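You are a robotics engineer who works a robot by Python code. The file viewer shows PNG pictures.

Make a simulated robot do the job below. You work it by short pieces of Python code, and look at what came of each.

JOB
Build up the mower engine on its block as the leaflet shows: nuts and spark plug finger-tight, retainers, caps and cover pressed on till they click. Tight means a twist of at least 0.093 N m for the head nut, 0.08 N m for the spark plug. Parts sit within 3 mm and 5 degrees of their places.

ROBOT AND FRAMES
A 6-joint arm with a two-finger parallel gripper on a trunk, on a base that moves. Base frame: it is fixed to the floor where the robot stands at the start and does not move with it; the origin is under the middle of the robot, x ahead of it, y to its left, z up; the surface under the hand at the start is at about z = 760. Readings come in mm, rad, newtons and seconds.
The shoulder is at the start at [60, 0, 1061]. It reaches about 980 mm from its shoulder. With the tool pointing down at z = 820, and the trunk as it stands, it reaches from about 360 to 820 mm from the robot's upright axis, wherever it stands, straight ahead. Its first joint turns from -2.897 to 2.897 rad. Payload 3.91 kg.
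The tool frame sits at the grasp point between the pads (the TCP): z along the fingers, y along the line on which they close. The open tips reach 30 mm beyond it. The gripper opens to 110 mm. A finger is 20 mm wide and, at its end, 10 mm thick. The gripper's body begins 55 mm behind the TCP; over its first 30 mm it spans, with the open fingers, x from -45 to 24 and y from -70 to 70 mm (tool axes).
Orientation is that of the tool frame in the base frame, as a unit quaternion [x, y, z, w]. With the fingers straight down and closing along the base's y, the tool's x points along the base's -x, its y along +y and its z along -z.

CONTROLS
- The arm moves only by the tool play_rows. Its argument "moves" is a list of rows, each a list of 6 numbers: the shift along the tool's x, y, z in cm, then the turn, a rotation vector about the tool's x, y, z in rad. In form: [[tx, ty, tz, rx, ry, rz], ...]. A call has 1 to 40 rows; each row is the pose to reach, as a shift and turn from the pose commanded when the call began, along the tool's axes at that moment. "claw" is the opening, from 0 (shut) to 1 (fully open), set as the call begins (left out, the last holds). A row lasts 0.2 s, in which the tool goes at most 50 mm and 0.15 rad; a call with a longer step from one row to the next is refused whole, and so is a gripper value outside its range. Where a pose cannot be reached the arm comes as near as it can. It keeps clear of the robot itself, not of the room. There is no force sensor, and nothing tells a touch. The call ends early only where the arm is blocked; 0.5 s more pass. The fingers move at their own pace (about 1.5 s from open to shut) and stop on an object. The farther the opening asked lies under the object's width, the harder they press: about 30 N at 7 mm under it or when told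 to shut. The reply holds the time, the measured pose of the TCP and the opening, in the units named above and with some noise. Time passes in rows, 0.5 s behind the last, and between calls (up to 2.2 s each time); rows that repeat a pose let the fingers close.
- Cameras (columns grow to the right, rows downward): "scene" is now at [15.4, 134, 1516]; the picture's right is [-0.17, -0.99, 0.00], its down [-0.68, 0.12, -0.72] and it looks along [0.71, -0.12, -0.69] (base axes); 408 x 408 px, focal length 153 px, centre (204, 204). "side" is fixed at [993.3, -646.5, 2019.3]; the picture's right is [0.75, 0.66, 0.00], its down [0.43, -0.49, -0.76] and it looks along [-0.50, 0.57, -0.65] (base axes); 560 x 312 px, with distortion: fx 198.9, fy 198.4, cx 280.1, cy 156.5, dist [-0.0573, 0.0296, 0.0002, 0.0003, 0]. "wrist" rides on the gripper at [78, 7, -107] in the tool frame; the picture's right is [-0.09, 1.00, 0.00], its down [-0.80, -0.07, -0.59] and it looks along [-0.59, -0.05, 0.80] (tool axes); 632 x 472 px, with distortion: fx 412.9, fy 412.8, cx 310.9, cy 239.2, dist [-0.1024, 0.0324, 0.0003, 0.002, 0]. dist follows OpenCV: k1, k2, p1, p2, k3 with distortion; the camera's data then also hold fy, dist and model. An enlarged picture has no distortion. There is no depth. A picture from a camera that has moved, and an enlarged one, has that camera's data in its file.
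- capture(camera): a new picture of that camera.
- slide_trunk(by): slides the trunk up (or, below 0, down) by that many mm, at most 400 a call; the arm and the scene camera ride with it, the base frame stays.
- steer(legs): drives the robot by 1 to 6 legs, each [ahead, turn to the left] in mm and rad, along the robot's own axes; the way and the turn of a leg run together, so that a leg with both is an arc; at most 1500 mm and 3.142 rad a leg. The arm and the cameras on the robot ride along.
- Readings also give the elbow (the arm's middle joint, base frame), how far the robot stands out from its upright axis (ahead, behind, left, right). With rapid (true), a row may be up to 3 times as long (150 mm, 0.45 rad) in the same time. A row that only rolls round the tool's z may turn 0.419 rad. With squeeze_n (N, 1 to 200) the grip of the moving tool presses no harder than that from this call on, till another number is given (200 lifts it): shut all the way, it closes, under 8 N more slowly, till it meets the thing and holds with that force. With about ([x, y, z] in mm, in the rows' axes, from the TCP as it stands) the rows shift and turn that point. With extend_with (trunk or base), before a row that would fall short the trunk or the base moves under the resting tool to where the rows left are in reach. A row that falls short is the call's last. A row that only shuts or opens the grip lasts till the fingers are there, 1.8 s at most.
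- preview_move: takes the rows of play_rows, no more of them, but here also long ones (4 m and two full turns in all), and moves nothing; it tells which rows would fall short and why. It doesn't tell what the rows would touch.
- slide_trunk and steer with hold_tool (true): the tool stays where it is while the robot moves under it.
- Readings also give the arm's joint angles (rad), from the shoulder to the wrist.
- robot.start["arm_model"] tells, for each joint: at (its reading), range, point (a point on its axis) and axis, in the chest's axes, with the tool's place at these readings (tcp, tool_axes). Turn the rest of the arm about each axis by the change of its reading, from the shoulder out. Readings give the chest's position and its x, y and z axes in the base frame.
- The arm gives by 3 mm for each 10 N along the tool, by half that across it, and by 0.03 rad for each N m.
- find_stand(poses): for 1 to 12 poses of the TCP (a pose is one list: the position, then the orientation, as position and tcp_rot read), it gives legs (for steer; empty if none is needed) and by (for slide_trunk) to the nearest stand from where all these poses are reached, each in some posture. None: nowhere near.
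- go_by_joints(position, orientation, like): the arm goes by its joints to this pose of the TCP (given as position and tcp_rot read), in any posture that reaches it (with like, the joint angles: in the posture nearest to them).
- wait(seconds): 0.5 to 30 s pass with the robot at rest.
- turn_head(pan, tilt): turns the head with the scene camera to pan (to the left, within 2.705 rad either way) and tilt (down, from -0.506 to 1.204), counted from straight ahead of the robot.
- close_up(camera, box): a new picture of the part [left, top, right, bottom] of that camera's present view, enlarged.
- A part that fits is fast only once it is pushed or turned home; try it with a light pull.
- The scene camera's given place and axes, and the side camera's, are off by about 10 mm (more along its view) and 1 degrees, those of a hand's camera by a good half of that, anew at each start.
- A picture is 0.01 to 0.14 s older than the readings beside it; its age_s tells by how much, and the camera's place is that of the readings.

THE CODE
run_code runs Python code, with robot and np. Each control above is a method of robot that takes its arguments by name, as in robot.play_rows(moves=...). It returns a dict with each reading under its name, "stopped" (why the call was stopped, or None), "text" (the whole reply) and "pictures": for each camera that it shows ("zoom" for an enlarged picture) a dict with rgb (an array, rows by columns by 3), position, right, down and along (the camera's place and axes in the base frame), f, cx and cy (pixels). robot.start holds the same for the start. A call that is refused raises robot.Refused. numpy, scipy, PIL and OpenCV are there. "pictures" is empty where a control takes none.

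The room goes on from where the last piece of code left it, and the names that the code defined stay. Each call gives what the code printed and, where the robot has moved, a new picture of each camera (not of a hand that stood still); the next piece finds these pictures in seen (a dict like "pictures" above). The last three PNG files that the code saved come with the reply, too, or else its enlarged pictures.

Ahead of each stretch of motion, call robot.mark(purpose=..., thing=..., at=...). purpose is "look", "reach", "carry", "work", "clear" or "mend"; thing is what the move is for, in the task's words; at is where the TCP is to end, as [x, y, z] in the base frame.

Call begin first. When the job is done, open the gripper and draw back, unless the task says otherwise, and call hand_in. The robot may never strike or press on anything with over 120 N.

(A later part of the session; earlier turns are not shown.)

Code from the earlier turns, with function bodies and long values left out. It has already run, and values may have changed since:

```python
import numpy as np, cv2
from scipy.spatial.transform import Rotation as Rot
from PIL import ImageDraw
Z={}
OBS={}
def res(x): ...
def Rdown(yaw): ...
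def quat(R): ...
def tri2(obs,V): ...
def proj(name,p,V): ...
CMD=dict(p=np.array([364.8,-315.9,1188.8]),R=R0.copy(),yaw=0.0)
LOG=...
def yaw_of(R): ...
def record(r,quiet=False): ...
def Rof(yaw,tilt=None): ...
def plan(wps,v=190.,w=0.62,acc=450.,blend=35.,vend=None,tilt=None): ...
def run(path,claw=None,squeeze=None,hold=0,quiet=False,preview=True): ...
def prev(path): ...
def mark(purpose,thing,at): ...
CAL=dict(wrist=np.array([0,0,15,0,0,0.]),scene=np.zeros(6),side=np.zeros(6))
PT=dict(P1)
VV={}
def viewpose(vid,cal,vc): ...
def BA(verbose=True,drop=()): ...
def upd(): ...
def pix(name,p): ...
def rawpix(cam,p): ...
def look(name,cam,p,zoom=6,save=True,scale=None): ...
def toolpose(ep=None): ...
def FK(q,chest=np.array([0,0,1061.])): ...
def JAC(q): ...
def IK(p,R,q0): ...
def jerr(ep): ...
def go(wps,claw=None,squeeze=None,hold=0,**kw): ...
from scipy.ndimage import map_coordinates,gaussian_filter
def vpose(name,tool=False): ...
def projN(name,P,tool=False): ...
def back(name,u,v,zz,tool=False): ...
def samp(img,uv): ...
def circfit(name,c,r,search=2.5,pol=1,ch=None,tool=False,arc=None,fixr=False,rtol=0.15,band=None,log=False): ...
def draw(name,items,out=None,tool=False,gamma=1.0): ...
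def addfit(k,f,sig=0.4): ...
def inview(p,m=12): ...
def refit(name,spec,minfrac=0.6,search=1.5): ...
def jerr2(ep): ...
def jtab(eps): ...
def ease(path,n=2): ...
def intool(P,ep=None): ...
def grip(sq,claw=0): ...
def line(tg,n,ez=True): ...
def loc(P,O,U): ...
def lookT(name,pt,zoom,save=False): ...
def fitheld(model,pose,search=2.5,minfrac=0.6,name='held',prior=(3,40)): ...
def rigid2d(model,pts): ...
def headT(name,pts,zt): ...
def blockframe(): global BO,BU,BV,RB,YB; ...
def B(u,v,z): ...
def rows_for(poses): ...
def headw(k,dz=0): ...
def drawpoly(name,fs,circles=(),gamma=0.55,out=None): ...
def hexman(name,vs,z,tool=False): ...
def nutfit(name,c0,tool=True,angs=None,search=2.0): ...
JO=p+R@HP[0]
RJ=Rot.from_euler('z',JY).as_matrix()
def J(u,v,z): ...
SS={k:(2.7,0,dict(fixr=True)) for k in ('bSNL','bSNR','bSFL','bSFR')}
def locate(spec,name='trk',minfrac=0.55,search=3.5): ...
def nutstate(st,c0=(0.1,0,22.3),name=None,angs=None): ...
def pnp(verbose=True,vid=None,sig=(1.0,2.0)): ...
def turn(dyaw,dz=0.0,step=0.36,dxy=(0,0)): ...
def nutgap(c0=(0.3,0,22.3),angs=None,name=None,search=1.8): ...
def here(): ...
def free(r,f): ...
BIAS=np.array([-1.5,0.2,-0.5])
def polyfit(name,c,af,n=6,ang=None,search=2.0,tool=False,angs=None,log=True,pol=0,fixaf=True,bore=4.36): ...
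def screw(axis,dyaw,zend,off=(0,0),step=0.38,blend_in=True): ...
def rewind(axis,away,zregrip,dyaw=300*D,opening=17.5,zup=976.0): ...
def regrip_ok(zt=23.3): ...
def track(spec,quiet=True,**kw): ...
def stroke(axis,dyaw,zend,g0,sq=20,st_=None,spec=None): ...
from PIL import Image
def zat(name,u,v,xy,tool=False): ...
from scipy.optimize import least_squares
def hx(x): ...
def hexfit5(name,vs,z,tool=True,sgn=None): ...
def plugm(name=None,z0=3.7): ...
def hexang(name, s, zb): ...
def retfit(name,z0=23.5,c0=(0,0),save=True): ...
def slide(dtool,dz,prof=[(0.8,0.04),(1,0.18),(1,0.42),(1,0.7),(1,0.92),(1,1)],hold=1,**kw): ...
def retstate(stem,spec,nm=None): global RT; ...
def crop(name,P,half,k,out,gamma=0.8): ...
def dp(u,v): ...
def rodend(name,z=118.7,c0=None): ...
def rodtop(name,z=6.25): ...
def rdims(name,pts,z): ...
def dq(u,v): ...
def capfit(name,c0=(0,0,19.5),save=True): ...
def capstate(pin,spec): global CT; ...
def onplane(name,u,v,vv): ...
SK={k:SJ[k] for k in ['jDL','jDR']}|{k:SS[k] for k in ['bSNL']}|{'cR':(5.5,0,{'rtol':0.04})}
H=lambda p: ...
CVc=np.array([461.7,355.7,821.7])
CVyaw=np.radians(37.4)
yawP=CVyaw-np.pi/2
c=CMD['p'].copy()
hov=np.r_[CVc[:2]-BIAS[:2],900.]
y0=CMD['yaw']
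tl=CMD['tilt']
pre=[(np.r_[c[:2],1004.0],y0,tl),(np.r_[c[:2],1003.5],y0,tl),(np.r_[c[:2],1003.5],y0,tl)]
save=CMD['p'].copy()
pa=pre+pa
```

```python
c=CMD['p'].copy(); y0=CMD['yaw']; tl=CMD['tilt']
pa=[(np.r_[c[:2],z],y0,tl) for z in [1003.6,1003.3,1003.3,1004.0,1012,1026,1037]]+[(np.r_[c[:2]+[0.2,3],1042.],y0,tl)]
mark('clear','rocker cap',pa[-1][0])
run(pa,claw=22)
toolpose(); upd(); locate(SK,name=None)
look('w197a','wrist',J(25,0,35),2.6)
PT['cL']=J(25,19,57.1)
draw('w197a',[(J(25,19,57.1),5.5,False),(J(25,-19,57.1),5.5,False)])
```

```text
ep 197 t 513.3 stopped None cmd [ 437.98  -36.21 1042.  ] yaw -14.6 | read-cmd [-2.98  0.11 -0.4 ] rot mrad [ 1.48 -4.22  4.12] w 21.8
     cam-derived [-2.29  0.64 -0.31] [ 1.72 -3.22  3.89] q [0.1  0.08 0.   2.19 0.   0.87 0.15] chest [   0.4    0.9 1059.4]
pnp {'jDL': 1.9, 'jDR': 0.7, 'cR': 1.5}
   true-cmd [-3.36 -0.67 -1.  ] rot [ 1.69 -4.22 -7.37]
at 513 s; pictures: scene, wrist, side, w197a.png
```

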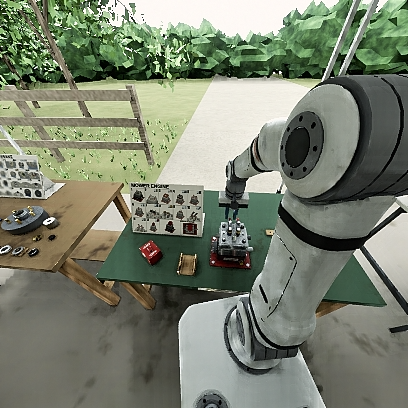

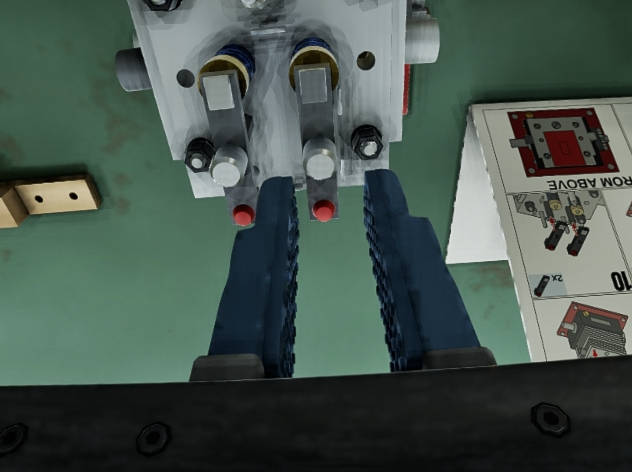

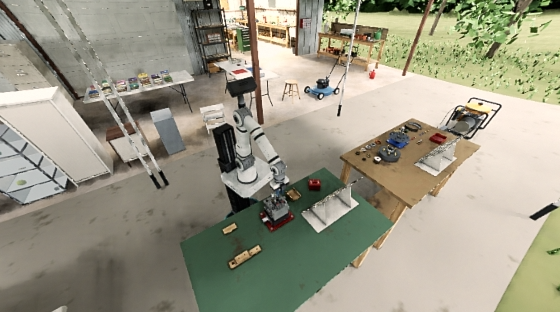

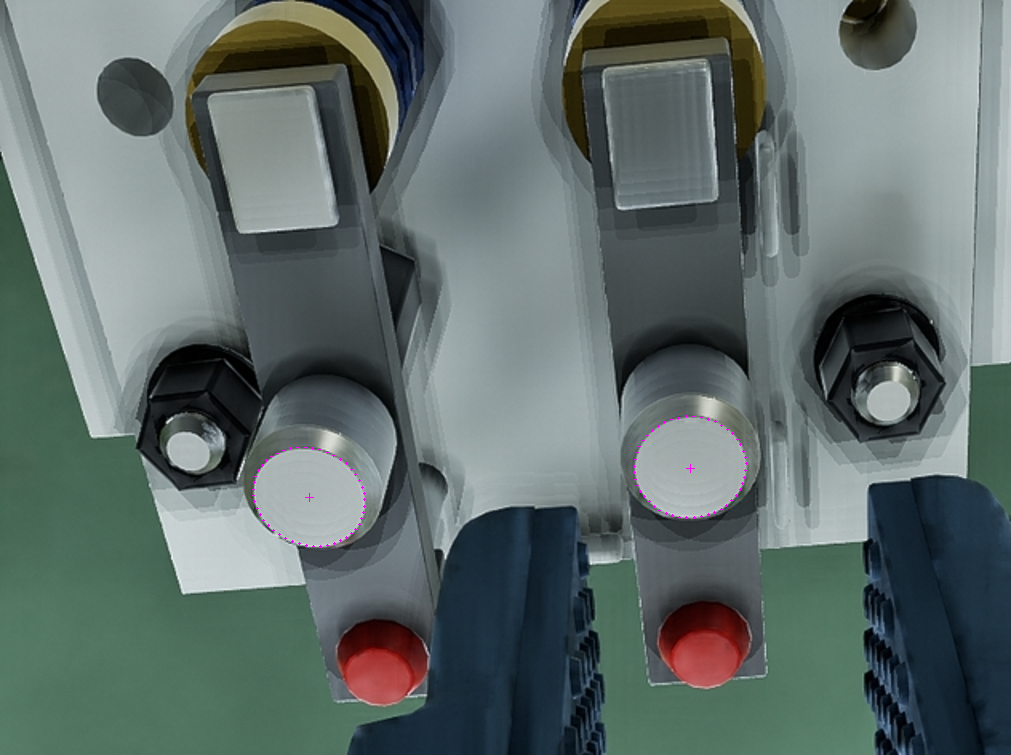

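```python
SF=dict(SK); SF.pop('bSNL'); SF['cL']=(5.5,0,{'rtol':0.04}); SF['bSFL']=(2.7,0,{'fixr':True}); SF['bSFR']=(2.7,0,{'fixr':True})
print(SS)
o=track(SF,quiet=False,minfrac=0.5,search=3.0,name='trk'); pnp(); pnp(sig=(5,20))
for ep in [190,191,192,193,194,195,196,197]:
    p,R=toolpose(ep); e=LOG[ep]; print(ep,p-e['cmd_p'],1000*Rot.from_matrix(R@e['cmd_R'].T).as_rotvec())
```

```text
{'bSNL': (2.7, 0, {'fixr': True}), 'bSNR': (2.7, 0, {'fixr': True}), 'bSFL': (2.7, 0, {'fixr': True}), 'bSFR': (2.7, 0, {'fixr': True})}
   jDL d [-0.22 -0.01] r 4.48 frac 1.00 rms 0.032 g 69 
   jDR d [0.04 0.03] r 4.48 frac 0.97 rms 0.030 g 66 
   cR d [ 0.16 -0.07] r 5.50 frac 0.90 rms 0.020 g 74 
   cL d [0.06 0.02] r 5.49 frac 0.92 rms 0.010 g 63 
   bSFL d [-0.62 -0.74] r 2.70 frac 0.96 rms 0.024 g 80 
   bSFR d [-1.41 -0.44] r 2.70 frac 0.98 rms 0.022 g 94 
pnp {'jDL': 2.3, 'jDR': 6.5, 'cR': 4.3, 'cL': 1.9, 'bSFL': 3.9, 'bSFR': 7.4}
   true-cmd [-3.97 -0.55 -0.29] rot [  2.93 -10.18   0.87]
pnp {'jDL': 2.1, 'jDR': 8.4, 'cR': 2.3, 'cL': 1.5, 'bSFL': 2.1, 'bSFR': 6.3}
   true-cmd [-4.96 -0.5  -0.02] rot [  3.24 -19.94   2.04]
190 [-2.07 -1.13 -0.12] [ 1.9  -2.8  -6.51]
191 [-2.56 -1.42  3.91] [ 5.4  -5.17 -6.93]
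192 [-2.41 -0.87 -0.68] [ 1.67 -4.42 -6.87]
193 [-2.38 -0.65 -1.72] [ 1.62 -5.04 -7.62]
194 [-1.9  -0.82 -0.28] [ 2.68 -3.71 -7.28]
195 [-1.88 -0.86  5.28] [ 2.88 -8.03 -6.22]
196 [-1.69 -0.93 -2.96] [ 4.01 -2.59 -6.41]
197 [-4.96 -0.5  -0.02] [  3.24 -19.94   2.04]
at 513 s; pictures: trk.png
```

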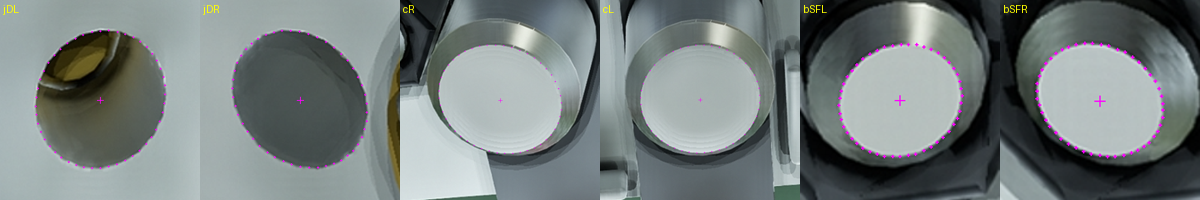

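```python
from collections import defaultdict
byv=defaultdict(dict)
for (v,k),o in OBS.items():
    if v[0]=='wrist' and v[1]>=122 and k in PT and (k[0]=='j' or k.startswith('bS') or k in('cR','cL')): byv[v][k]=o
for v in sorted(byv): print(v[1],list(byv[v]),end='; ')
vs=[v for v in sorted(byv) if sum(k[0] in 'jc' for k in byv[v])>=2 and len(byv[v])>=3]
ST=['bSNL','bSNR','bSFL','bSFR']
HP={k:RJ.T@(PT[k]-JO) for k in PT if k[0]=='j' or k in ('cR','cL') or k in ST}
def res(x):
    dy=x[0]; Rz=Rot.from_rotvec([0,0,dy/1000]).as_matrix(); d=x[1:4]
    S={k:HP[k]+x[4+3*i:7+3*i] for i,k in enumerate(ST)}
    r=[]
    for j,v in enumerate(vs):
        xv=x[16+6*j:22+6*j]; V=viewpose(v,CAL['wrist'],xv)
        for k,(a,b,s) in byv[v].items():
            P=JO+d+Rz@RJ@S.get(k,HP[k]); q=V['R'].T@(P-V['pos']); s=np.hypot(s,0.07/q[2]); r+=[(q[0]/q[2]-a)/s,(q[1]/q[2]-b)/s]
        r+=list(xv[:3]/1.0)+list(xv[3:]/2.0)
    r+=list(x[4:16]/np.tile([1.5,1.5,0.4],4))
    return np.array(r)
sol=least_squares(res,np.zeros(16+6*len(vs)),loss='soft_l1',f_scale=2)
x=sol.x; print('\nhead dyaw mrad',x[0],'shift',x[1:4],'rms',np.sqrt(np.mean(sol.fun**2)),len(vs))
for i,k in enumerate(ST): print(k,HP[k]+x[4+3*i:7+3*i], sum(k in byv[v] for v in vs))
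BX=x
```

```text
122 ['jDL', 'jDR', 'bSNL']; 123 ['jDL', 'jDR', 'bSNL']; 124 ['jDL', 'jDR', 'bSNL']; 125 ['jDL']; 126 ['jDL', 'jPL', 'jPR', 'bSNL', 'bSFL']; 127 ['jDL', 'jPL', 'jPR', 'bSNL']; 131 ['jDL', 'jDR', 'bSNL', 'jVR']; 132 ['jDR', 'bSNL', 'jVR', 'jVL', 'jRL']; 136 ['jDL', 'jDR', 'bSNL', 'jVR', 'jVL', 'jRR']; 137 ['jDL', 'bSNL', 'jVR', 'jVL', 'jRR']; 141 ['jDL', 'jDR', 'bSNL', 'jRL']; 142 ['jDL', 'jDR', 'bSNL', 'jVR', 'jRL']; 143 ['jDL', 'jDR', 'bSNL', 'jVR', 'jRL']; 144 ['jDL', 'jDR', 'bSNL', 'jVR', 'jRL']; 145 ['jDL', 'jDR', 'bSNL', 'jVR', 'jRL']; 149 ['jDL', 'jDR', 'bSNL', 'jVL', 'jRR']; 150 ['jDL', 'jDR', 'bSNL', 'jVL', 'jRR']; 151 ['jDL', 'jDR', 'bSNL', 'jVL', 'jRR']; 152 ['jDL', 'jDR', 'bSNL', 'jVL', 'jRR']; 156 ['jPR', 'jRR', 'jRL']; 157 ['jPR', 'jRR', 'jRL']; 158 ['jPR', 'jRR']; 159 ['jDL', 'jPR', 'jVL', 'jRR', 'jRL']; 160 ['jDL', 'jPR', 'jRR', 'jRL']; 164 ['jRR', 'jRL', 'bSFL', 'bSFR']; 165 ['jRR', 'jRL']; 166 ['jDR', 'jRR', 'jRL', 'bSFL']; 170 ['jDL', 'jDR', 'jVR', 'jRR']; 171 ['jDL', 'jDR', 'jRR']; 172 ['jDL', 'jDR', 'jRR', 'jRL']; 176 ['jDL', 'jDR', 'bSFR', 'jRL']; 177 ['jDL', 'jDR', 'jRL']; 178 ['jDL', 'jDR', 'jRL', 'jRR']; 182 ['jDL', 'jDR', 'jRL']; 183 ['jDL', 'jDR', 'jRL']; 184 ['jDL', 'jDR', 'jRL']; 185 ['jDL', 'jDR', 'jRL']; 189 ['jDL', 'jDR', 'cR']; 190 ['jDL', 'jDR', 'cR']; 191 ['jDL', 'jDR', 'cR']; 192 ['jDL', 'jDR', 'cR']; 193 ['jDL', 'jDR', 'cR']; 194 ['jDL', 'jDR', 'cR']; 195 ['jDL', 'jDR', 'cR']; 196 ['jDL', 'jDR', 'cR']; 197 ['jDL', 'jDR', 'cR', 'cL', 'bSFL', 'bSFR']; 
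head dyaw mrad 12.562687763097967 shift [ 0.87 -0.04  0.7 ] rms 0.8380431312384006 43
bSNL [-37.94  44.28  14.58] 18
bSNR [-37.65 -43.68  14.68] 0
bSFL [39.95 43.44 14.45] 4
bSFR [ 38.97 -44.35  14.65] 3
at 513 s; pictures: none, as the robot has not moved
```

```python
JO_old,RJ_old=JO.copy(),RJ.copy()
RJ=Rot.from_rotvec([0,0,BX[0]/1000]).as_matrix()@RJ; JO=JO+BX[1:4]
HPn=dict(HP)
for i,k in enumerate(ST): HPn[k]=HP[k]+BX[4+3*i:7+3*i]
HPn['bSNR']=HPn['bSNL']+HPn['bSFR']-HPn['bSFL']
for k,q in HPn.items(): PT[k]=JO+RJ@q
print(JO,np.degrees(np.arctan2(RJ[1,0],RJ[0,0])),J(25,19,57.1)-PT['cL'],HPn['bSNR'])
pnp()
y0=CMD['yaw']
pa=ease(plan([((446,110,1042),y0+0.4*(yawP-y0)),(np.r_[hov[:2],950.],yawP),(hov,yawP)],v=190,blend=[60,25]),3)
assert 'every row' in prev(pa)
mark('reach','cover',hov)
run(pa,claw=48,hold=1)
toolpose(); upd()
look('w198a','wrist',CVc,1.6)
```

```text
[407.56 -51.85 926.23] -14.312380228621173 [0. 0. 0.] [-38.92 -43.51  14.78]
pnp {'jDL': 0.9, 'jDR': 0.6, 'cR': 0.9, 'cL': 0.6, 'bSFL': 0.4, 'bSFR': 0.3}
   true-cmd [-2.65 -0.35 -0.4 ] rot [ 0.76 -4.93  2.6 ]
ep 198 t 517.0 stopped None cmd [463.2 355.5 900. ] yaw -52.6 | read-cmd [ 0.9 -0.  -1.2] rot mrad [-0.02  4.47  0.58] w 48.1
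     cam-derived [-0.54 -0.83 -0.34] [-0.83  4.76  2.66] q [-0.72  0.64  0.    1.79  0.    0.72  1.64] chest [   0.5    0.9 1059.4]
at 517 s; pictures: scene, wrist, side, w198a.png
```

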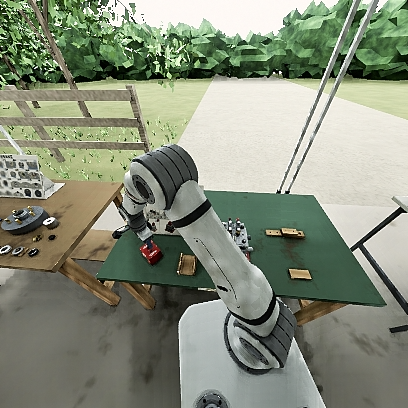

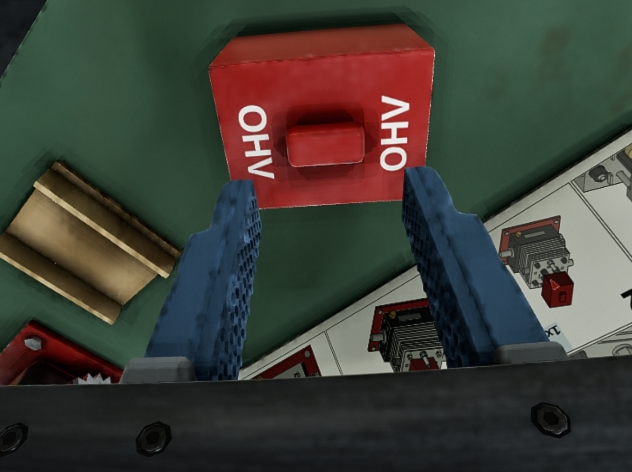

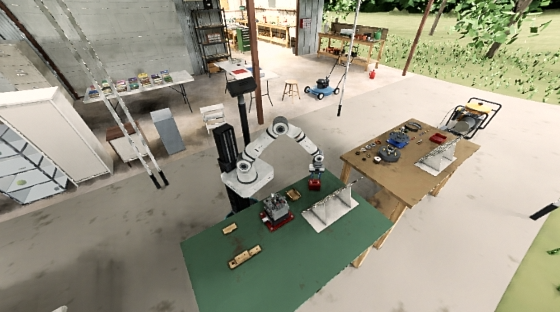

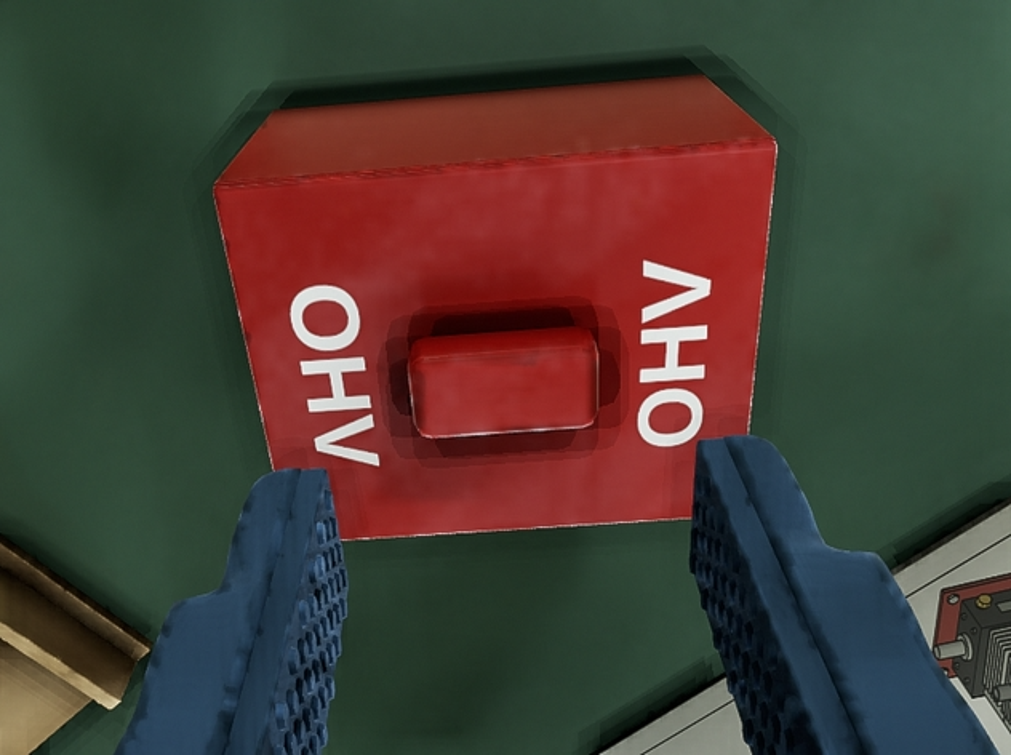

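```python
def edgefit(names,segf,x0,sig,tool=False,bands=(8,4,2.5),n=24,out=None,verbose=True):
    """segf(x)->list of (A,B) 3D segments; names: list of pictures (all segs tried in each); sig: prior sigmas"""
    x=np.array(x0,float); x0=x.copy(); sig=np.array(sig,float)
    IM={nm:[gaussian_filter(Z[nm]['rgb'][...,i].astype(float),0.9) for i in range(3)] for nm in names}
    tt=(np.arange(n)+.5)/n
    for b in bands:
        obs=[]
        for nm in names:
            h,w=Z[nm]['rgb'].shape[:2]
            for si,(A,B) in enumerate(segf(x)):
                P=np.array(A)+tt[:,None]*(np.array(B)-np.array(A)); uv=projN(nm,P,tool)
                d=projN(nm,np.array(B,float),tool)-projN(nm,np.array(A,float),tool); d/=np.linalg.norm(d); nn=np.array([-d[1],d[0]])
                ts=np.linspace(-b,b,int(8*b)+1); Q=uv[None]+ts[:,None,None]*nn
                g=np.sqrt(sum((samp(im,Q+1.0*nn)-samp(im,Q-1.0*nn))**2 for im in IM[nm])/3)
                i=g.argmax(0); gm=g.max(0); wt=np.clip(g-0.6*gm,0,None)*(np.abs(ts[:,None]-ts[i])<2.5); t=(wt*ts[:,None]).sum(0)/(wt.sum(0)+1e-9)
                ok=(gm>3)&(i>0)&(i<len(ts)-1)&(uv[:,0]>3)&(uv[:,0]<w-3)&(uv[:,1]>3)&(uv[:,1]<h-3)
                if ok.sum()>=3: obs.append((nm,si,tt[ok],(uv+t[:,None]*nn)[ok],nn))
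        def rs(y):
            S=segf(y); r=[]
            for nm,si,t,q,nn in obs:
                A,B=map(np.array,S[si]); r.append((projN(nm,A+t[:,None]*(B-A),tool)-q)@nn/0.7)
            return np.concatenate(r+[(y-x0)/sig])
        s=least_squares(rs,x,loss='cauchy',f_scale=1.0); x=s.x
    if verbose:
        k=0; rep=[]
        for nm,si,t,q,nn in obs:
            e=s.fun[k:k+len(t)]*0.7; k+=len(t); rep.append('%s/%d:%d %.1f±%.1f'%(nm[-1],si,len(t),np.median(e),np.std(e)))
        print(' '.join(rep))
    if out:
        for nm in names:
            sc=Z[nm]['scale']; im=Image.fromarray(Z[nm]['rgb']); im=im.resize((int(round(im.width*sc)),int(round(im.height*sc))),Image.BICUBIC); d=ImageDraw.Draw(im)
            for A,B in segf(x):
                for u,v in projN(nm,np.array(A)+tt[:,None]*(np.array(B)-np.array(A)),tool)*sc: d.ellipse([u-1,v-1,u+1,v+1],fill=(0,255,255))
            im.save(nm+'.png')
    return x
def boxsegs(c,R,L,W,Hh,far=(-25,25),endlen=0.65,bottom=True):
    # box frame: a along long axis, b toward the camera side, z up; origin top centre
    f=lambda a,b,z: c+R@np.array([a,b,z])
    l,w=L/2,W/2
    S=[(f(-l+2,w,-Hh),f(l-2,w,-Hh)),(f(-l,w,-2),f(-l,w,-Hh+2)),(f(l,w,-2),f(l,w,-Hh+2)),
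       (f(-l,w-2,0),f(-l,w-W*endlen,0)),(f(l,w-2,0),f(l,w-W*endlen,0)),(f(far[0],-w,0),f(far[1],-w,0)),(f(-l+2,w,0),f(l-2,w,0))]
    return S
def segW(x):
    R=Rot.from_rotvec([0,0,x[3]/1000+CVyaw]).as_matrix()
    return boxsegs(np.array([x[0],x[1],759.7+x[6]]),R,x[4],x[5],x[6])
p,R=toolpose(); print(p, R[:,0])
xs=edgefit(['w198a'],segW,[CVc[0],CVc[1],0,0,89.2,68.2,62],[3,3,1,30,1,1,2],out=True)
print(xs)
Rb=Rot.from_rotvec([0,0,xs[3]/1000+CVyaw]).as_matrix(); cb=np.array([xs[0],xs[1],759.7+xs[6]])
print('top centre in tool',intool(cb),'long axis in tool',R.T@Rb[:,0])
for nm,(u,v),z in [('base near',(505,330),0),('left',(410,390),8),('right',(598,380),8),('far',(508,433),9),('near top',(505,350),9)]:
    print(nm,Rb.T@(back('w198a',u,v,cb[2]+z)-cb))
```

```text
[462.66 354.67 899.66] [-0.61  0.79  0.  ]
a/0:24 -0.0±0.1 a/1:24 0.0±0.1 a/2:24 -0.1±0.1 a/3:24 0.0±0.2 a/4:24 0.0±0.1 a/5:24 -0.0±0.1 a/6:12 -1.3±1.2
[461.23 355.82   0.    -5.13  89.16  67.57  61.68]
top centre in tool [ 1.61 -0.09 78.28] long axis in tool [-0.01  1.   -0.  ]
base near [0.73 7.   0.  ]
left [-16.06   0.73   8.  ]
right [15.93  0.17  8.  ]
far [ 0.21 -8.06  9.  ]
near top [0.49 7.04 9.  ]
at 517 s; pictures: w198a.png
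```

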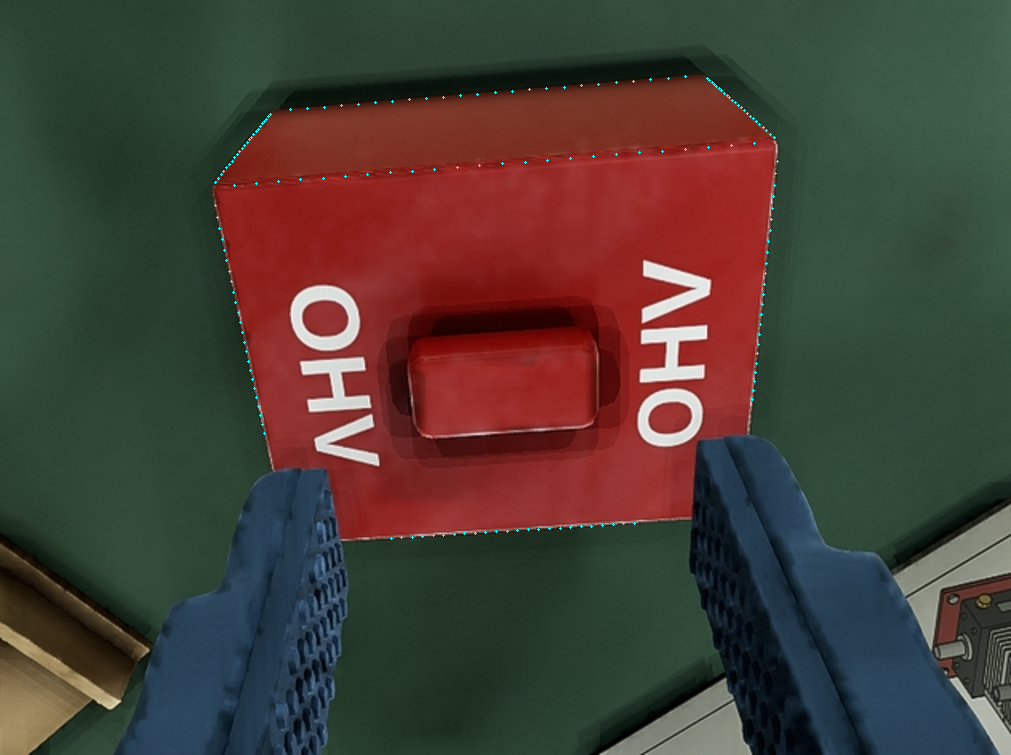

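```python
yg=CMD['yaw']-0.0070
tg=CMD['p']+CMD['R']@np.array([1.4,-0.1,0])+[0,0,-47.2]
mark('reach','cover',tg)
pa=ease(plan([(tg+[0,0,22],yg),(tg,yg)],v=110,blend=10),3)
run(pa,claw=42,hold=1)
p,R=toolpose(); upd()
look('w199a','wrist',cb-[0,0,10],1.25)
def segW2(x):
    R=Rot.from_rotvec([0,0,x[3]/1000+CVyaw]).as_matrix()
    return boxsegs(np.array([x[0],x[1],759.7+x[2]+x[6]]),R,x[4],x[5],x[6],far=(-12,12),endlen=0.8)[:6]
x2=edgefit(['w199a'],segW2,xs,[3,3,2,30,.1,.3,.3],out=True); print(x2)
cb2=np.array([x2[0],x2[1],759.7+x2[2]+x2[6]]); Rb2=Rot.from_rotvec([0,0,x2[3]/1000+CVyaw]).as_matrix()
print('top centre in tool',intool(cb2),'long axis in tool',1000*(R.T@Rb2[:,0]))
```

```text
ep 199 t 518.7 stopped None cmd [462.27 356.55 852.8 ] yaw -53.0 | read-cmd [ 0.93  0.25 -0.1 ] rot mrad [-1.79  5.36  0.43] w 42.0
     cam-derived [-1.22 -0.39  0.57] [-1.03  4.82  0.49] q [-0.72  0.72  0.    1.8   0.    0.63  1.65] chest [   0.5    0.9 1059.4]
a/0:24 -0.1±0.2 a/1:24 0.1±0.1 a/2:24 -0.1±0.2 a/3:20 0.0±0.4 a/4:20 -0.0±0.2 a/5:24 -0.0±0.1
[461.23 356.02   0.95  -6.21  89.16  67.95  61.33]
top centre in tool [-0.29  0.2  31.39] long axis in tool [  0.3  999.99  -4.47]
at 519 s; pictures: scene, wrist, side, w199a.png
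```

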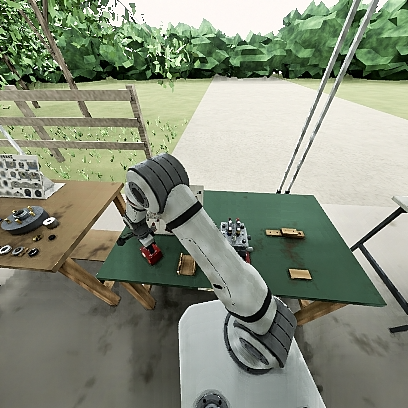

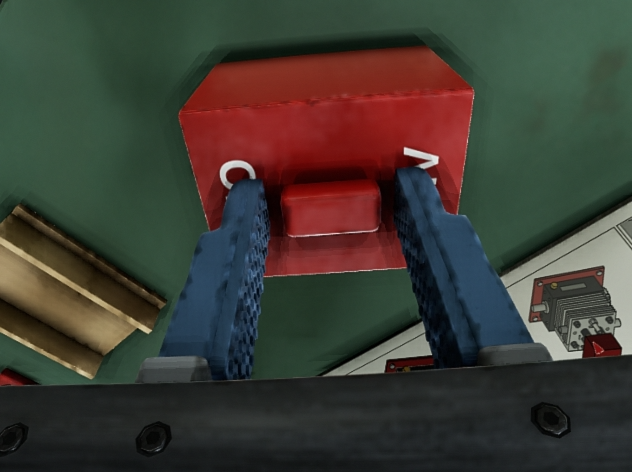

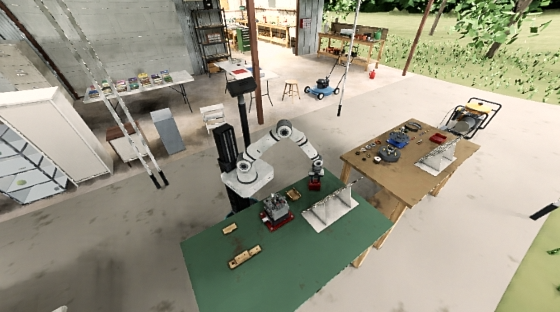

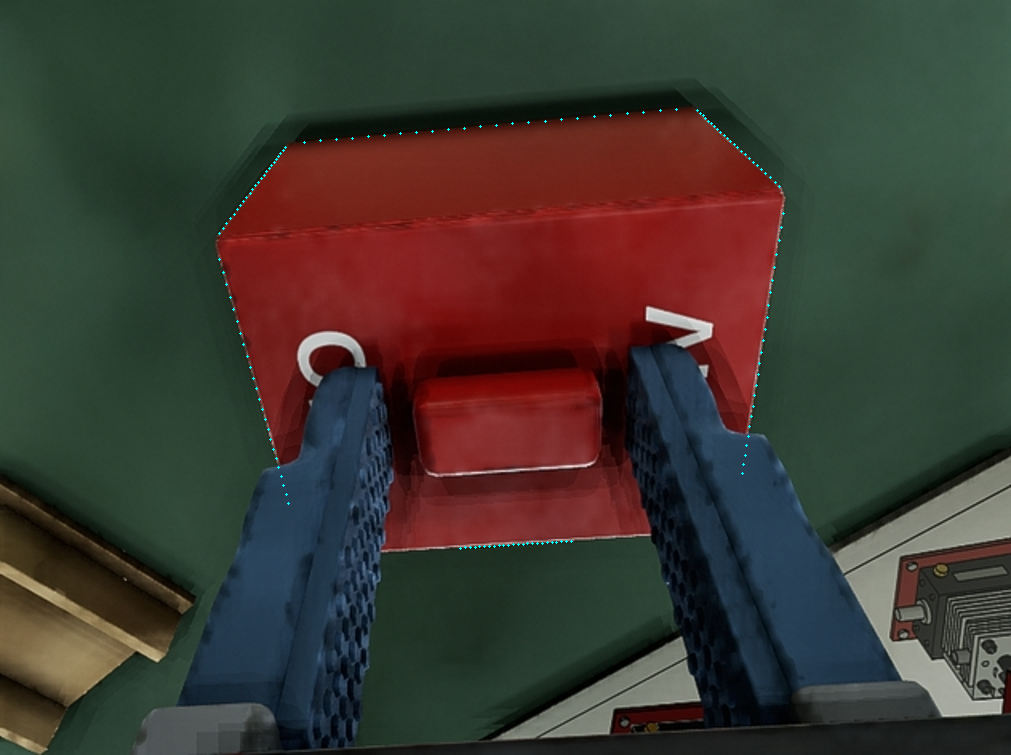

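```python
tg=CMD['p']+[0,0,-0.5]
mark('reach','cover',tg)
run([(tg,CMD['yaw'],CMD['tilt'])]*4,claw=0,squeeze=200)
p,R=toolpose(); upd()
RB0=np.array([[0,1,0],[1,0,0],[0,0,-1.]]).T  # box axes (a,b,z) in tool: a=+y, b=+x, z=-z
def boxT(x): return np.array(x[:3]),Rot.from_rotvec(np.array(x[3:6])/1000).as_matrix()@RB0
def segT(x):
    c,Rr=boxT(x); return boxsegs(c,Rr,x[6],x[7],x[8],far=(-9,9),endlen=0.66)[:6]
lookT('w200a',np.array([10,0,40.]),1.45)
XT=edgefit(['w200a'],segT,[-0.3,0.2,31,0,0,0,89.16,67.95,61.4],[3,3,2,10,10,30,.1,.2,.3],tool=True,out=True); print(XT)
```

```text
ep 200 t 520.1 stopped None cmd [462.27 356.55 852.3 ] yaw -53.0 | read-cmd [-0.47 -1.25  0.8 ] rot mrad [-0.01  4.47  0.43] w 31.4
     cam-derived [-1.36 -1.66 -0.5 ] [-1.46  4.75 -0.1 ] q [-0.72  0.72  0.    1.8   0.    0.62  1.65] chest [   0.4    0.8 1059.4]
a/0:24 0.0±0.1 a/1:24 0.0±0.1 a/2:24 0.0±0.1 a/3:24 -0.0±0.3 a/4:24 0.1±0.2 a/5:24 0.0±0.1
[ 0.47 -0.02 31.45 -3.15 -1.9  -0.09 89.16 67.92 61.5 ]
at 520 s; pictures: scene, wrist, side, w200a.png
```

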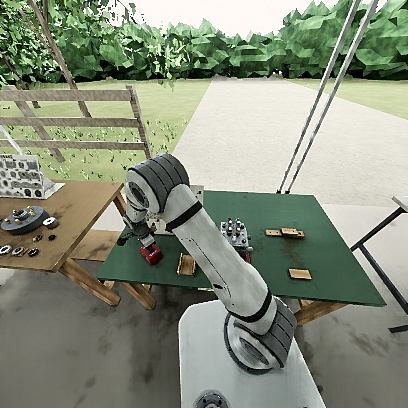

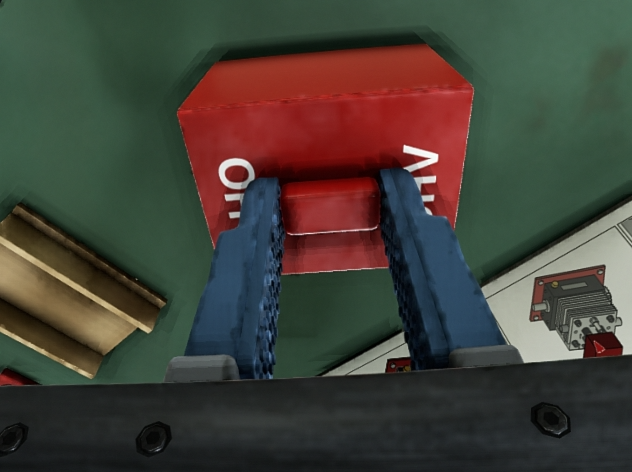

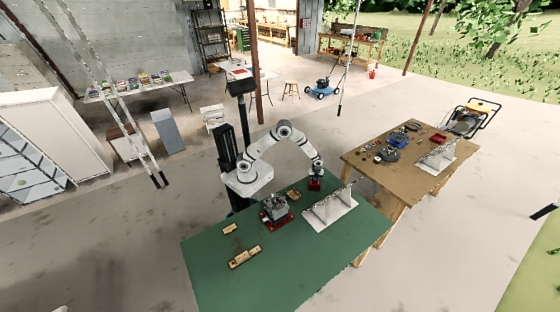

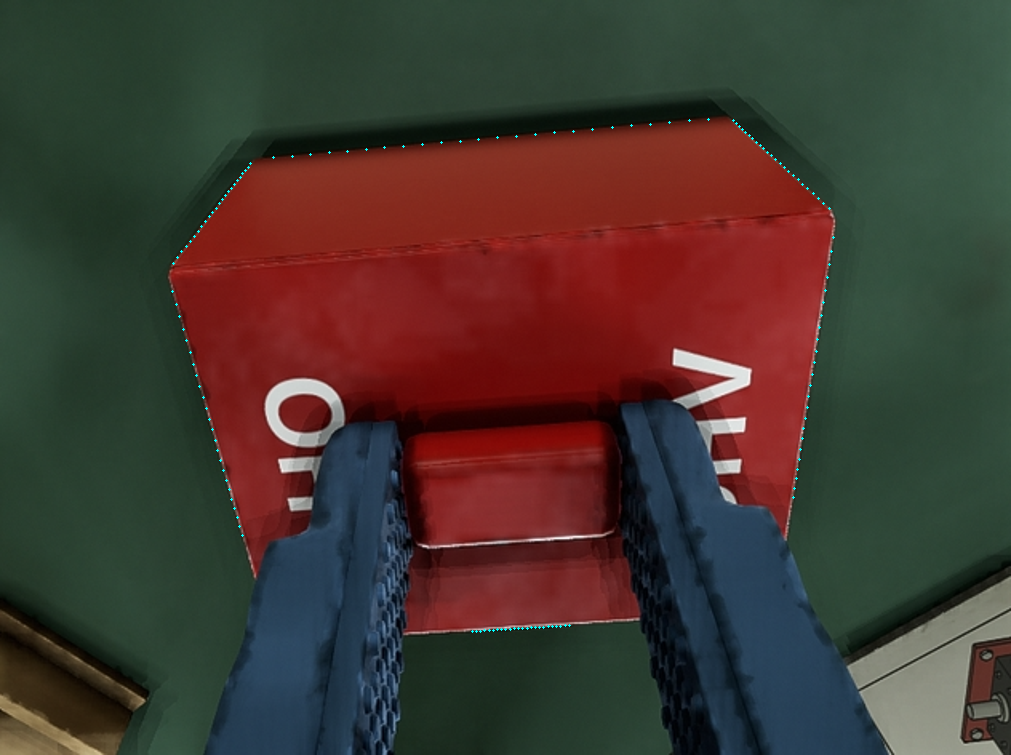

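```python
yawH=np.arctan2(RJ[1,0],RJ[0,0]); yawC=yawH-np.pi/2-0.002
c=CMD['p'].copy(); y0=CMD['yaw']
hv=J(23,0,0)-Rof(yawC,CMD['tilt'])@np.array([0.4,0.1,0])+np.array([1.8,0.3,0]); hv[2]=JO[2]+57.1+93+9
pa=ease(plan([(c+[0,-3,110],y0),((447,130,1103),y0+0.72*(yawC-y0)),(np.r_[hv[:2],1103],yawC),(hv,yawC)],v=175,acc=380,blend=[40,50,10]),3)
for p,y,t in pa: print(np.round(p,1),round(np.degrees(y),1))
pv=prev(pa); print(len(pa),pv)
if 'every row' in pv:
    mark('carry','cover',hv)
    run(pa,hold=1)
    toolpose(); upd()
    lookT('w201a',np.array([10,0,40.]),1.45)
    XT=edgefit(['w201a'],segT,XT,[3,3,2,20,20,30,.05,.05,.1],tool=True,out=True); print(XT)
```

```text
[462.3 356.4 859.5] -53.0
[462.3 355.8 880.9] -53.0
[462.3 354.9 913.9] -53.0
[461.9 348.5 946.9] -53.9
[460.5 328.3 974. ] -57.2
[458.7 301.7 994.9] -61.6
[ 456.8  273.  1013. ] -66.3
[ 454.8  244.3 1031.1] -71.1
[ 452.8  215.6 1049.1] -75.9
[ 450.9  186.8 1067. ] -80.6
[ 448.8  156.9 1083. ] -85.1
[ 446.5  125.4 1095.6] -89.3
[ 443.9   92.4 1102.6] -92.9
[ 441.1   58.5 1103. ] -95.5
[ 438.3   24.7 1103. ] -98.1
[ 435.5   -9.2 1103. ] -100.7
[ 432.7  -42.1 1102.9] -103.2
[ 431.5  -56.6 1094.2] -104.4
[ 431.4  -58.3 1087.9] -104.5
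[ 431.4  -57.8 1085.7] -104.4
[ 431.4  -57.6 1085.3] -104.4
[ 431.4  -57.6 1085.3] -104.4
22 every row is in reach
ep 201 t 524.8 stopped None cmd [ 431.45  -57.6  1085.33] yaw -104.4 | read-cmd [ 0.05 -0.5  -0.13] rot mrad [1.58 1.23 6.42] w 31.4
     cam-derived [-1.28 -1.56 -0.06] [1.88 3.99 5.59] q [0.16 0.02 0.   2.13 0.   1.   1.66] chest [   0.6    0.9 1059.4]
a/0:23 0.1±0.5 a/1:24 -0.2±0.4 a/2:24 0.1±0.2 a/3:24 -0.0±0.3 a/4:24 -0.2±0.6 a/5:24 -0.0±0.3
[ 0.25 -0.09 32.11 -5.6   1.33 -1.08 89.14 67.94 61.55]
at 525 s; pictures: scene, wrist, side, w201a.png
```

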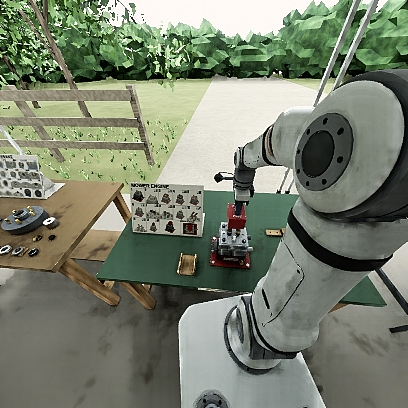

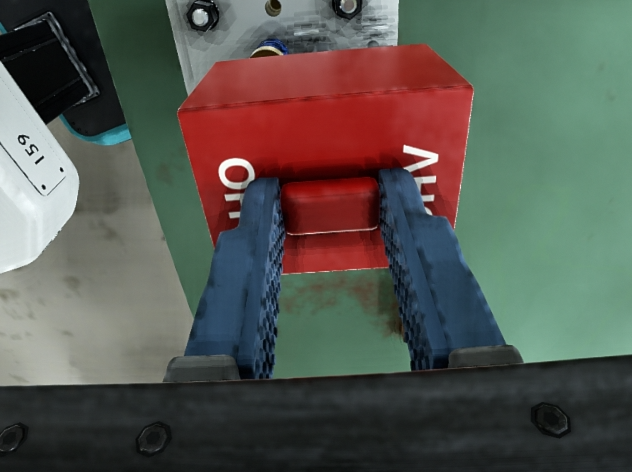

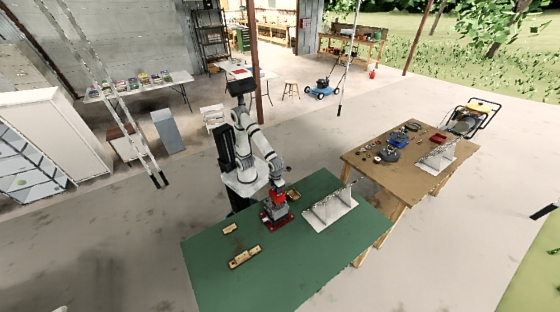

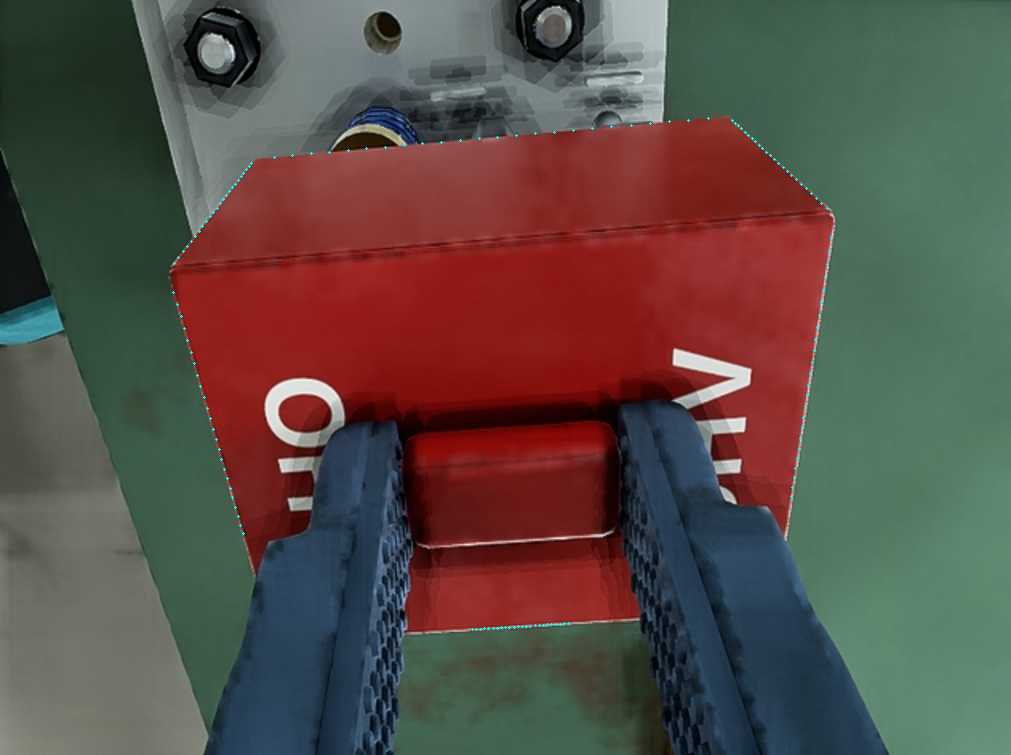

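```python
SL={'jDL':(4.48,1),'bSNL':(2.7,0,{'fixr':True}),'bSFL':(2.7,0,{'fixr':True})}
o=track(SL,quiet=False,minfrac=0.5,search=3.5,name='trk'); pnp()
look('w201r','wrist',J(40,33,0),5)
look('s201','scene',J(23,0,50),6)
def cstate(X):
    p,R=toolpose(); c,Rr=boxT(X); cb_=p+R@(c+Rr@np.array([0,0,-X[8]])); Rh=RJ.T@R@Rr
    q=RJ.T@(cb_-JO); rv=1000*Rot.from_matrix(Rh).as_rotvec()
    print('cover bottom centre (u-23,v,z)',q-[23,0,0],'rot mrad',rv,'true-cmd',p-CMD['p']); return q-[23,0,0],rv
cstate(XT); cstate(np.array([ 0.47,-0.02,31.45,-3.15,-1.9,-0.09,89.16,67.92,61.5 ]))
```

```text
bSNL d [-0.02  0.31] r 2.70 frac 0.87 rms 0.035 g 41 
pnp {'bSNL': 0.0}
   true-cmd [-1.26 -1.83 -0.04] rot [1.63 3.98 5.66]
cover bottom centre (u-23,v,z) [ 0.66 -1.36 65.4 ] rot mrad [ 1.94 -1.34  4.73] true-cmd [-1.26 -1.83 -0.04]
cover bottom centre (u-23,v,z) [ 0.58 -1.34 66.11] rot mrad [-1.3   1.11  3.75] true-cmd [-1.26 -1.83 -0.04]
at 525 s; pictures: trk.png, w201r.png, s201.png
```

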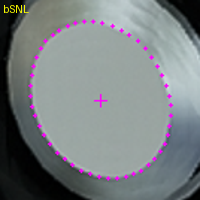

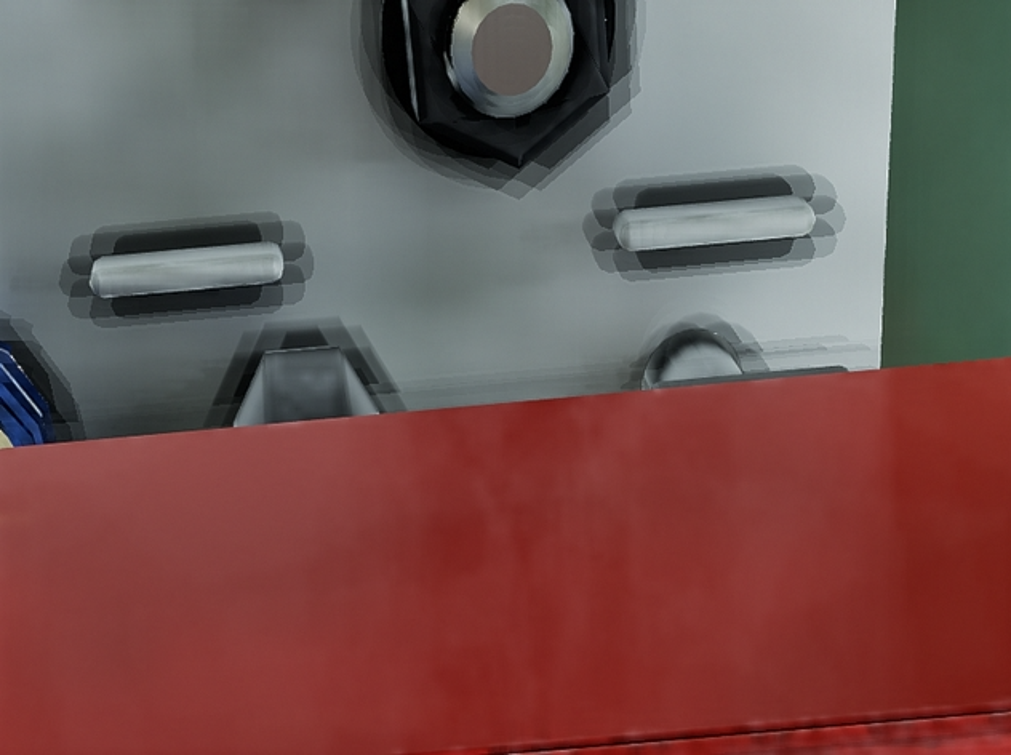

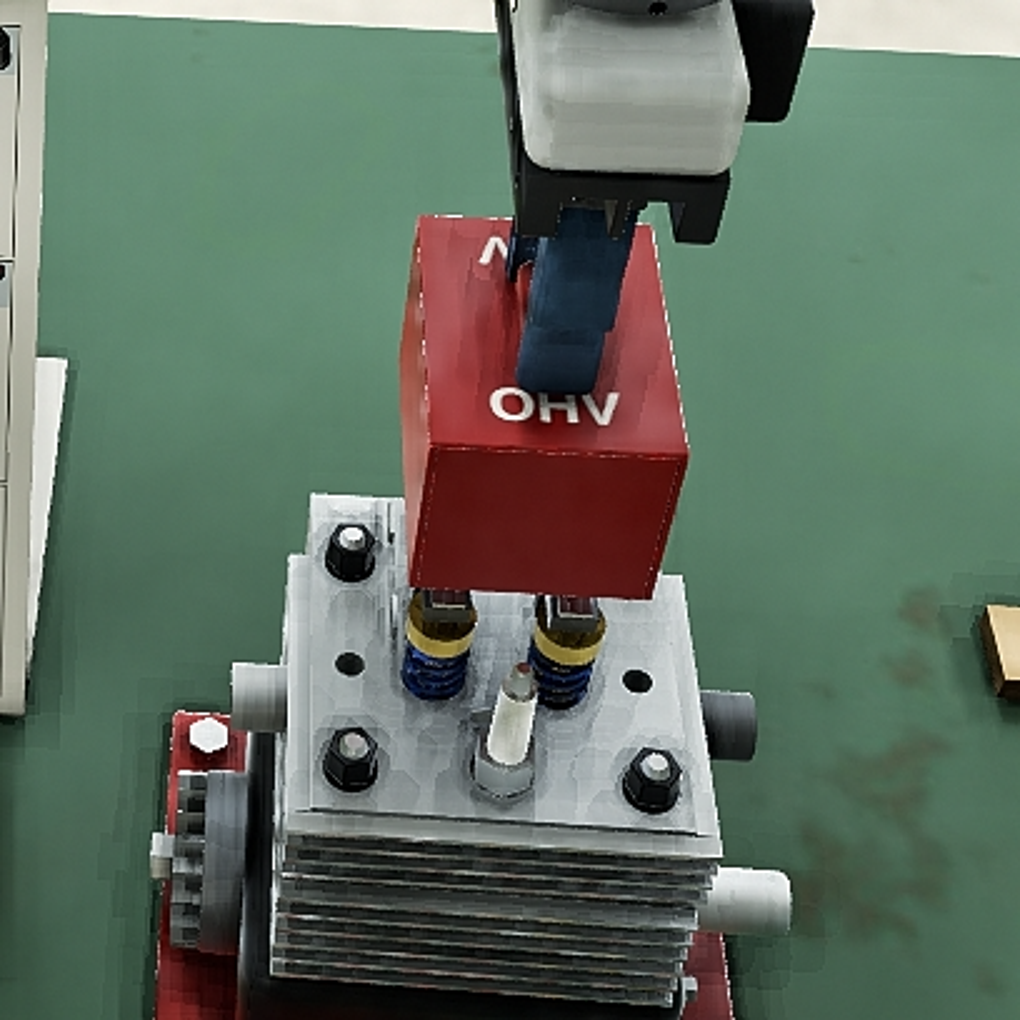

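```python
inview_old=inview
inview=lambda P,*a,**k: True
o=track(SL,quiet=False,minfrac=0.5,search=2.5,name='trk'); pnp()
cstate(XT); X200=np.array([ 0.47,-0.02,31.45,-3.15,-1.9,-0.09,89.16,67.92,61.5 ]); cstate(X200)
for z in [0,5]:
    print(z,[H(back('w201r',u,v,JO[2]+z))[:2] for u,v in [(185,247),(190,292),(90,277),(283,262),(712,201),(715,245),(614,230),(815,215),(893,50),(882,340)]])
look('w201e','wrist',J(23,34,66),2.2)
```

```text
jDL d [-0.01  0.01] r 4.38 frac 0.56 rms 0.045 g 52 
   bSNL d [ 0. -0.] r 2.70 frac 0.88 rms 0.034 g 37 
   bSFL d [-0.14  0.14] r 2.70 frac 0.95 rms 0.045 g 28 
pnp {'bSNL': 0.1, 'jDL': 0.5, 'bSFL': 0.5}
   true-cmd [-1.2  -1.86  0.38] rot [1.71 3.97 4.97]
cover bottom centre (u-23,v,z) [ 0.72 -1.37 65.82] rot mrad [ 2.01 -1.33  4.04] true-cmd [-1.2  -1.86  0.38]
cover bottom centre (u-23,v,z) [ 0.65 -1.35 66.53] rot mrad [-1.23  1.11  3.07] true-cmd [-1.2  -1.86  0.38]
0 [array([16.85, 31.15]), array([16.96, 28.16]), array([ 9.73, 29.73]), array([23.92, 29.6 ]), array([55.16, 31.1 ]), array([55.42, 28.21]), array([48.08, 29.78]), array([62.62, 29.6 ]), array([67.74, 39.63]), array([67.87, 20.87])]
5 [array([16.98, 31.96]), array([17.09, 29.03]), array([10.  , 30.57]), array([23.91, 30.44]), array([54.52, 31.91]), array([54.78, 29.08]), array([47.58, 30.62]), array([61.83, 30.44]), array([66.85, 40.26]), array([66.98, 21.88])]
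at 525 s; pictures: trk.png, w201e.png
```

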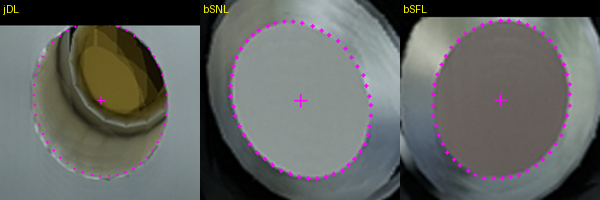

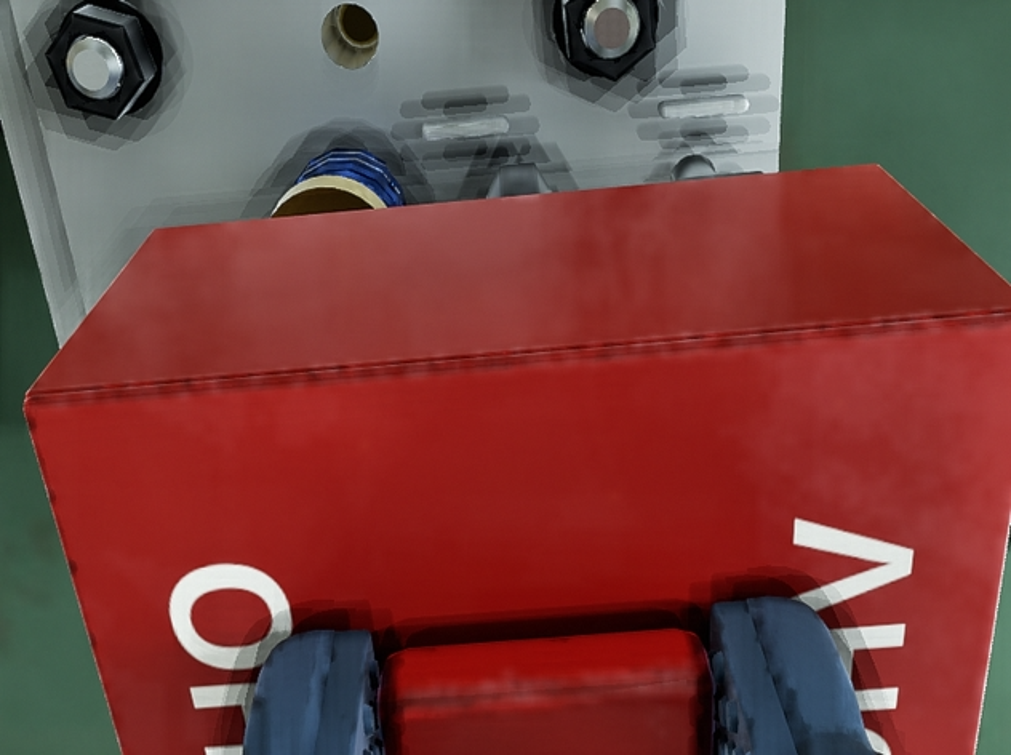

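```python
def Hv(nm,u,v,z):
    ep=Z[nm]['vid'][1]
    return H(back(nm,u,v,JO[2]+z))
for ep in [156,157,164,165,166,170,172,176,178,196,197]: 
    vid=('wrist',ep); pnp(False,vid=vid)
def rect(nm,u0,u1,v0,v1,z,k=14):
    us=np.arange(u1,u0,-1/k); vs=np.arange(v1,v0,-1/k); U,V=np.meshgrid(us,vs,indexing='ij')
    P=JO+np.stack([U,V,0*U+z],-1)@RJ.T; uv=projN(nm,P,False)
    im=np.stack([samp(Z[nm]['rgb'][...,i].astype(float),uv) for i in range(3)],-1).clip(0,255).astype(np.uint8)
    im=Image.fromarray(im); d=ImageDraw.Draw(im)
    for u in range(int(np.ceil(u0)),int(u1)+1):
        y=(u1-u)*k; d.line([0,y,6,y],fill=(255,0,255)); d.line([im.width-6,y,im.width,y],fill=(255,0,255))
        if u%2==0: d.text((8,y-5),str(u),fill=(255,0,255))
    for v in range(int(np.ceil(v0)),int(v1)+1):
        x_=(v1-v)*k; d.line([x_,0,x_,6],fill=(255,0,255))
        if v%4==0: d.text((x_-5,8),str(v),fill=(255,0,255))
    d.text((20,im.height-14),nm+' cam '+str(np.round(H(vpose(nm,False)['pos']))),fill=(255,255,0))
    return im
ims=[rect(nm,56,72,-12,12,0) for nm in ['w156f','w157f','w164f','w165f','w170r','w172r','w176r','w178r','w197a']]
M=Image.new('RGB',(ims[0].width*3,ims[0].height*3))
for i,im in enumerate(ims): M.paste(im,((i%3)*im.width,(i//3)*im.height))
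M.save('a.png')
ims=[rect(nm,4,68,-38,-24,0,k=12) for nm in ['w170r','w172r','w176r','w178r','w127r']]
M=Image.new('RGB',(ims[0].width*5,ims[0].height))
for i,im in enumerate(ims): M.paste(im,(i*im.width,0))
M.save('b.png')
```

```text
at 525 s; pictures: a.png, b.png
```

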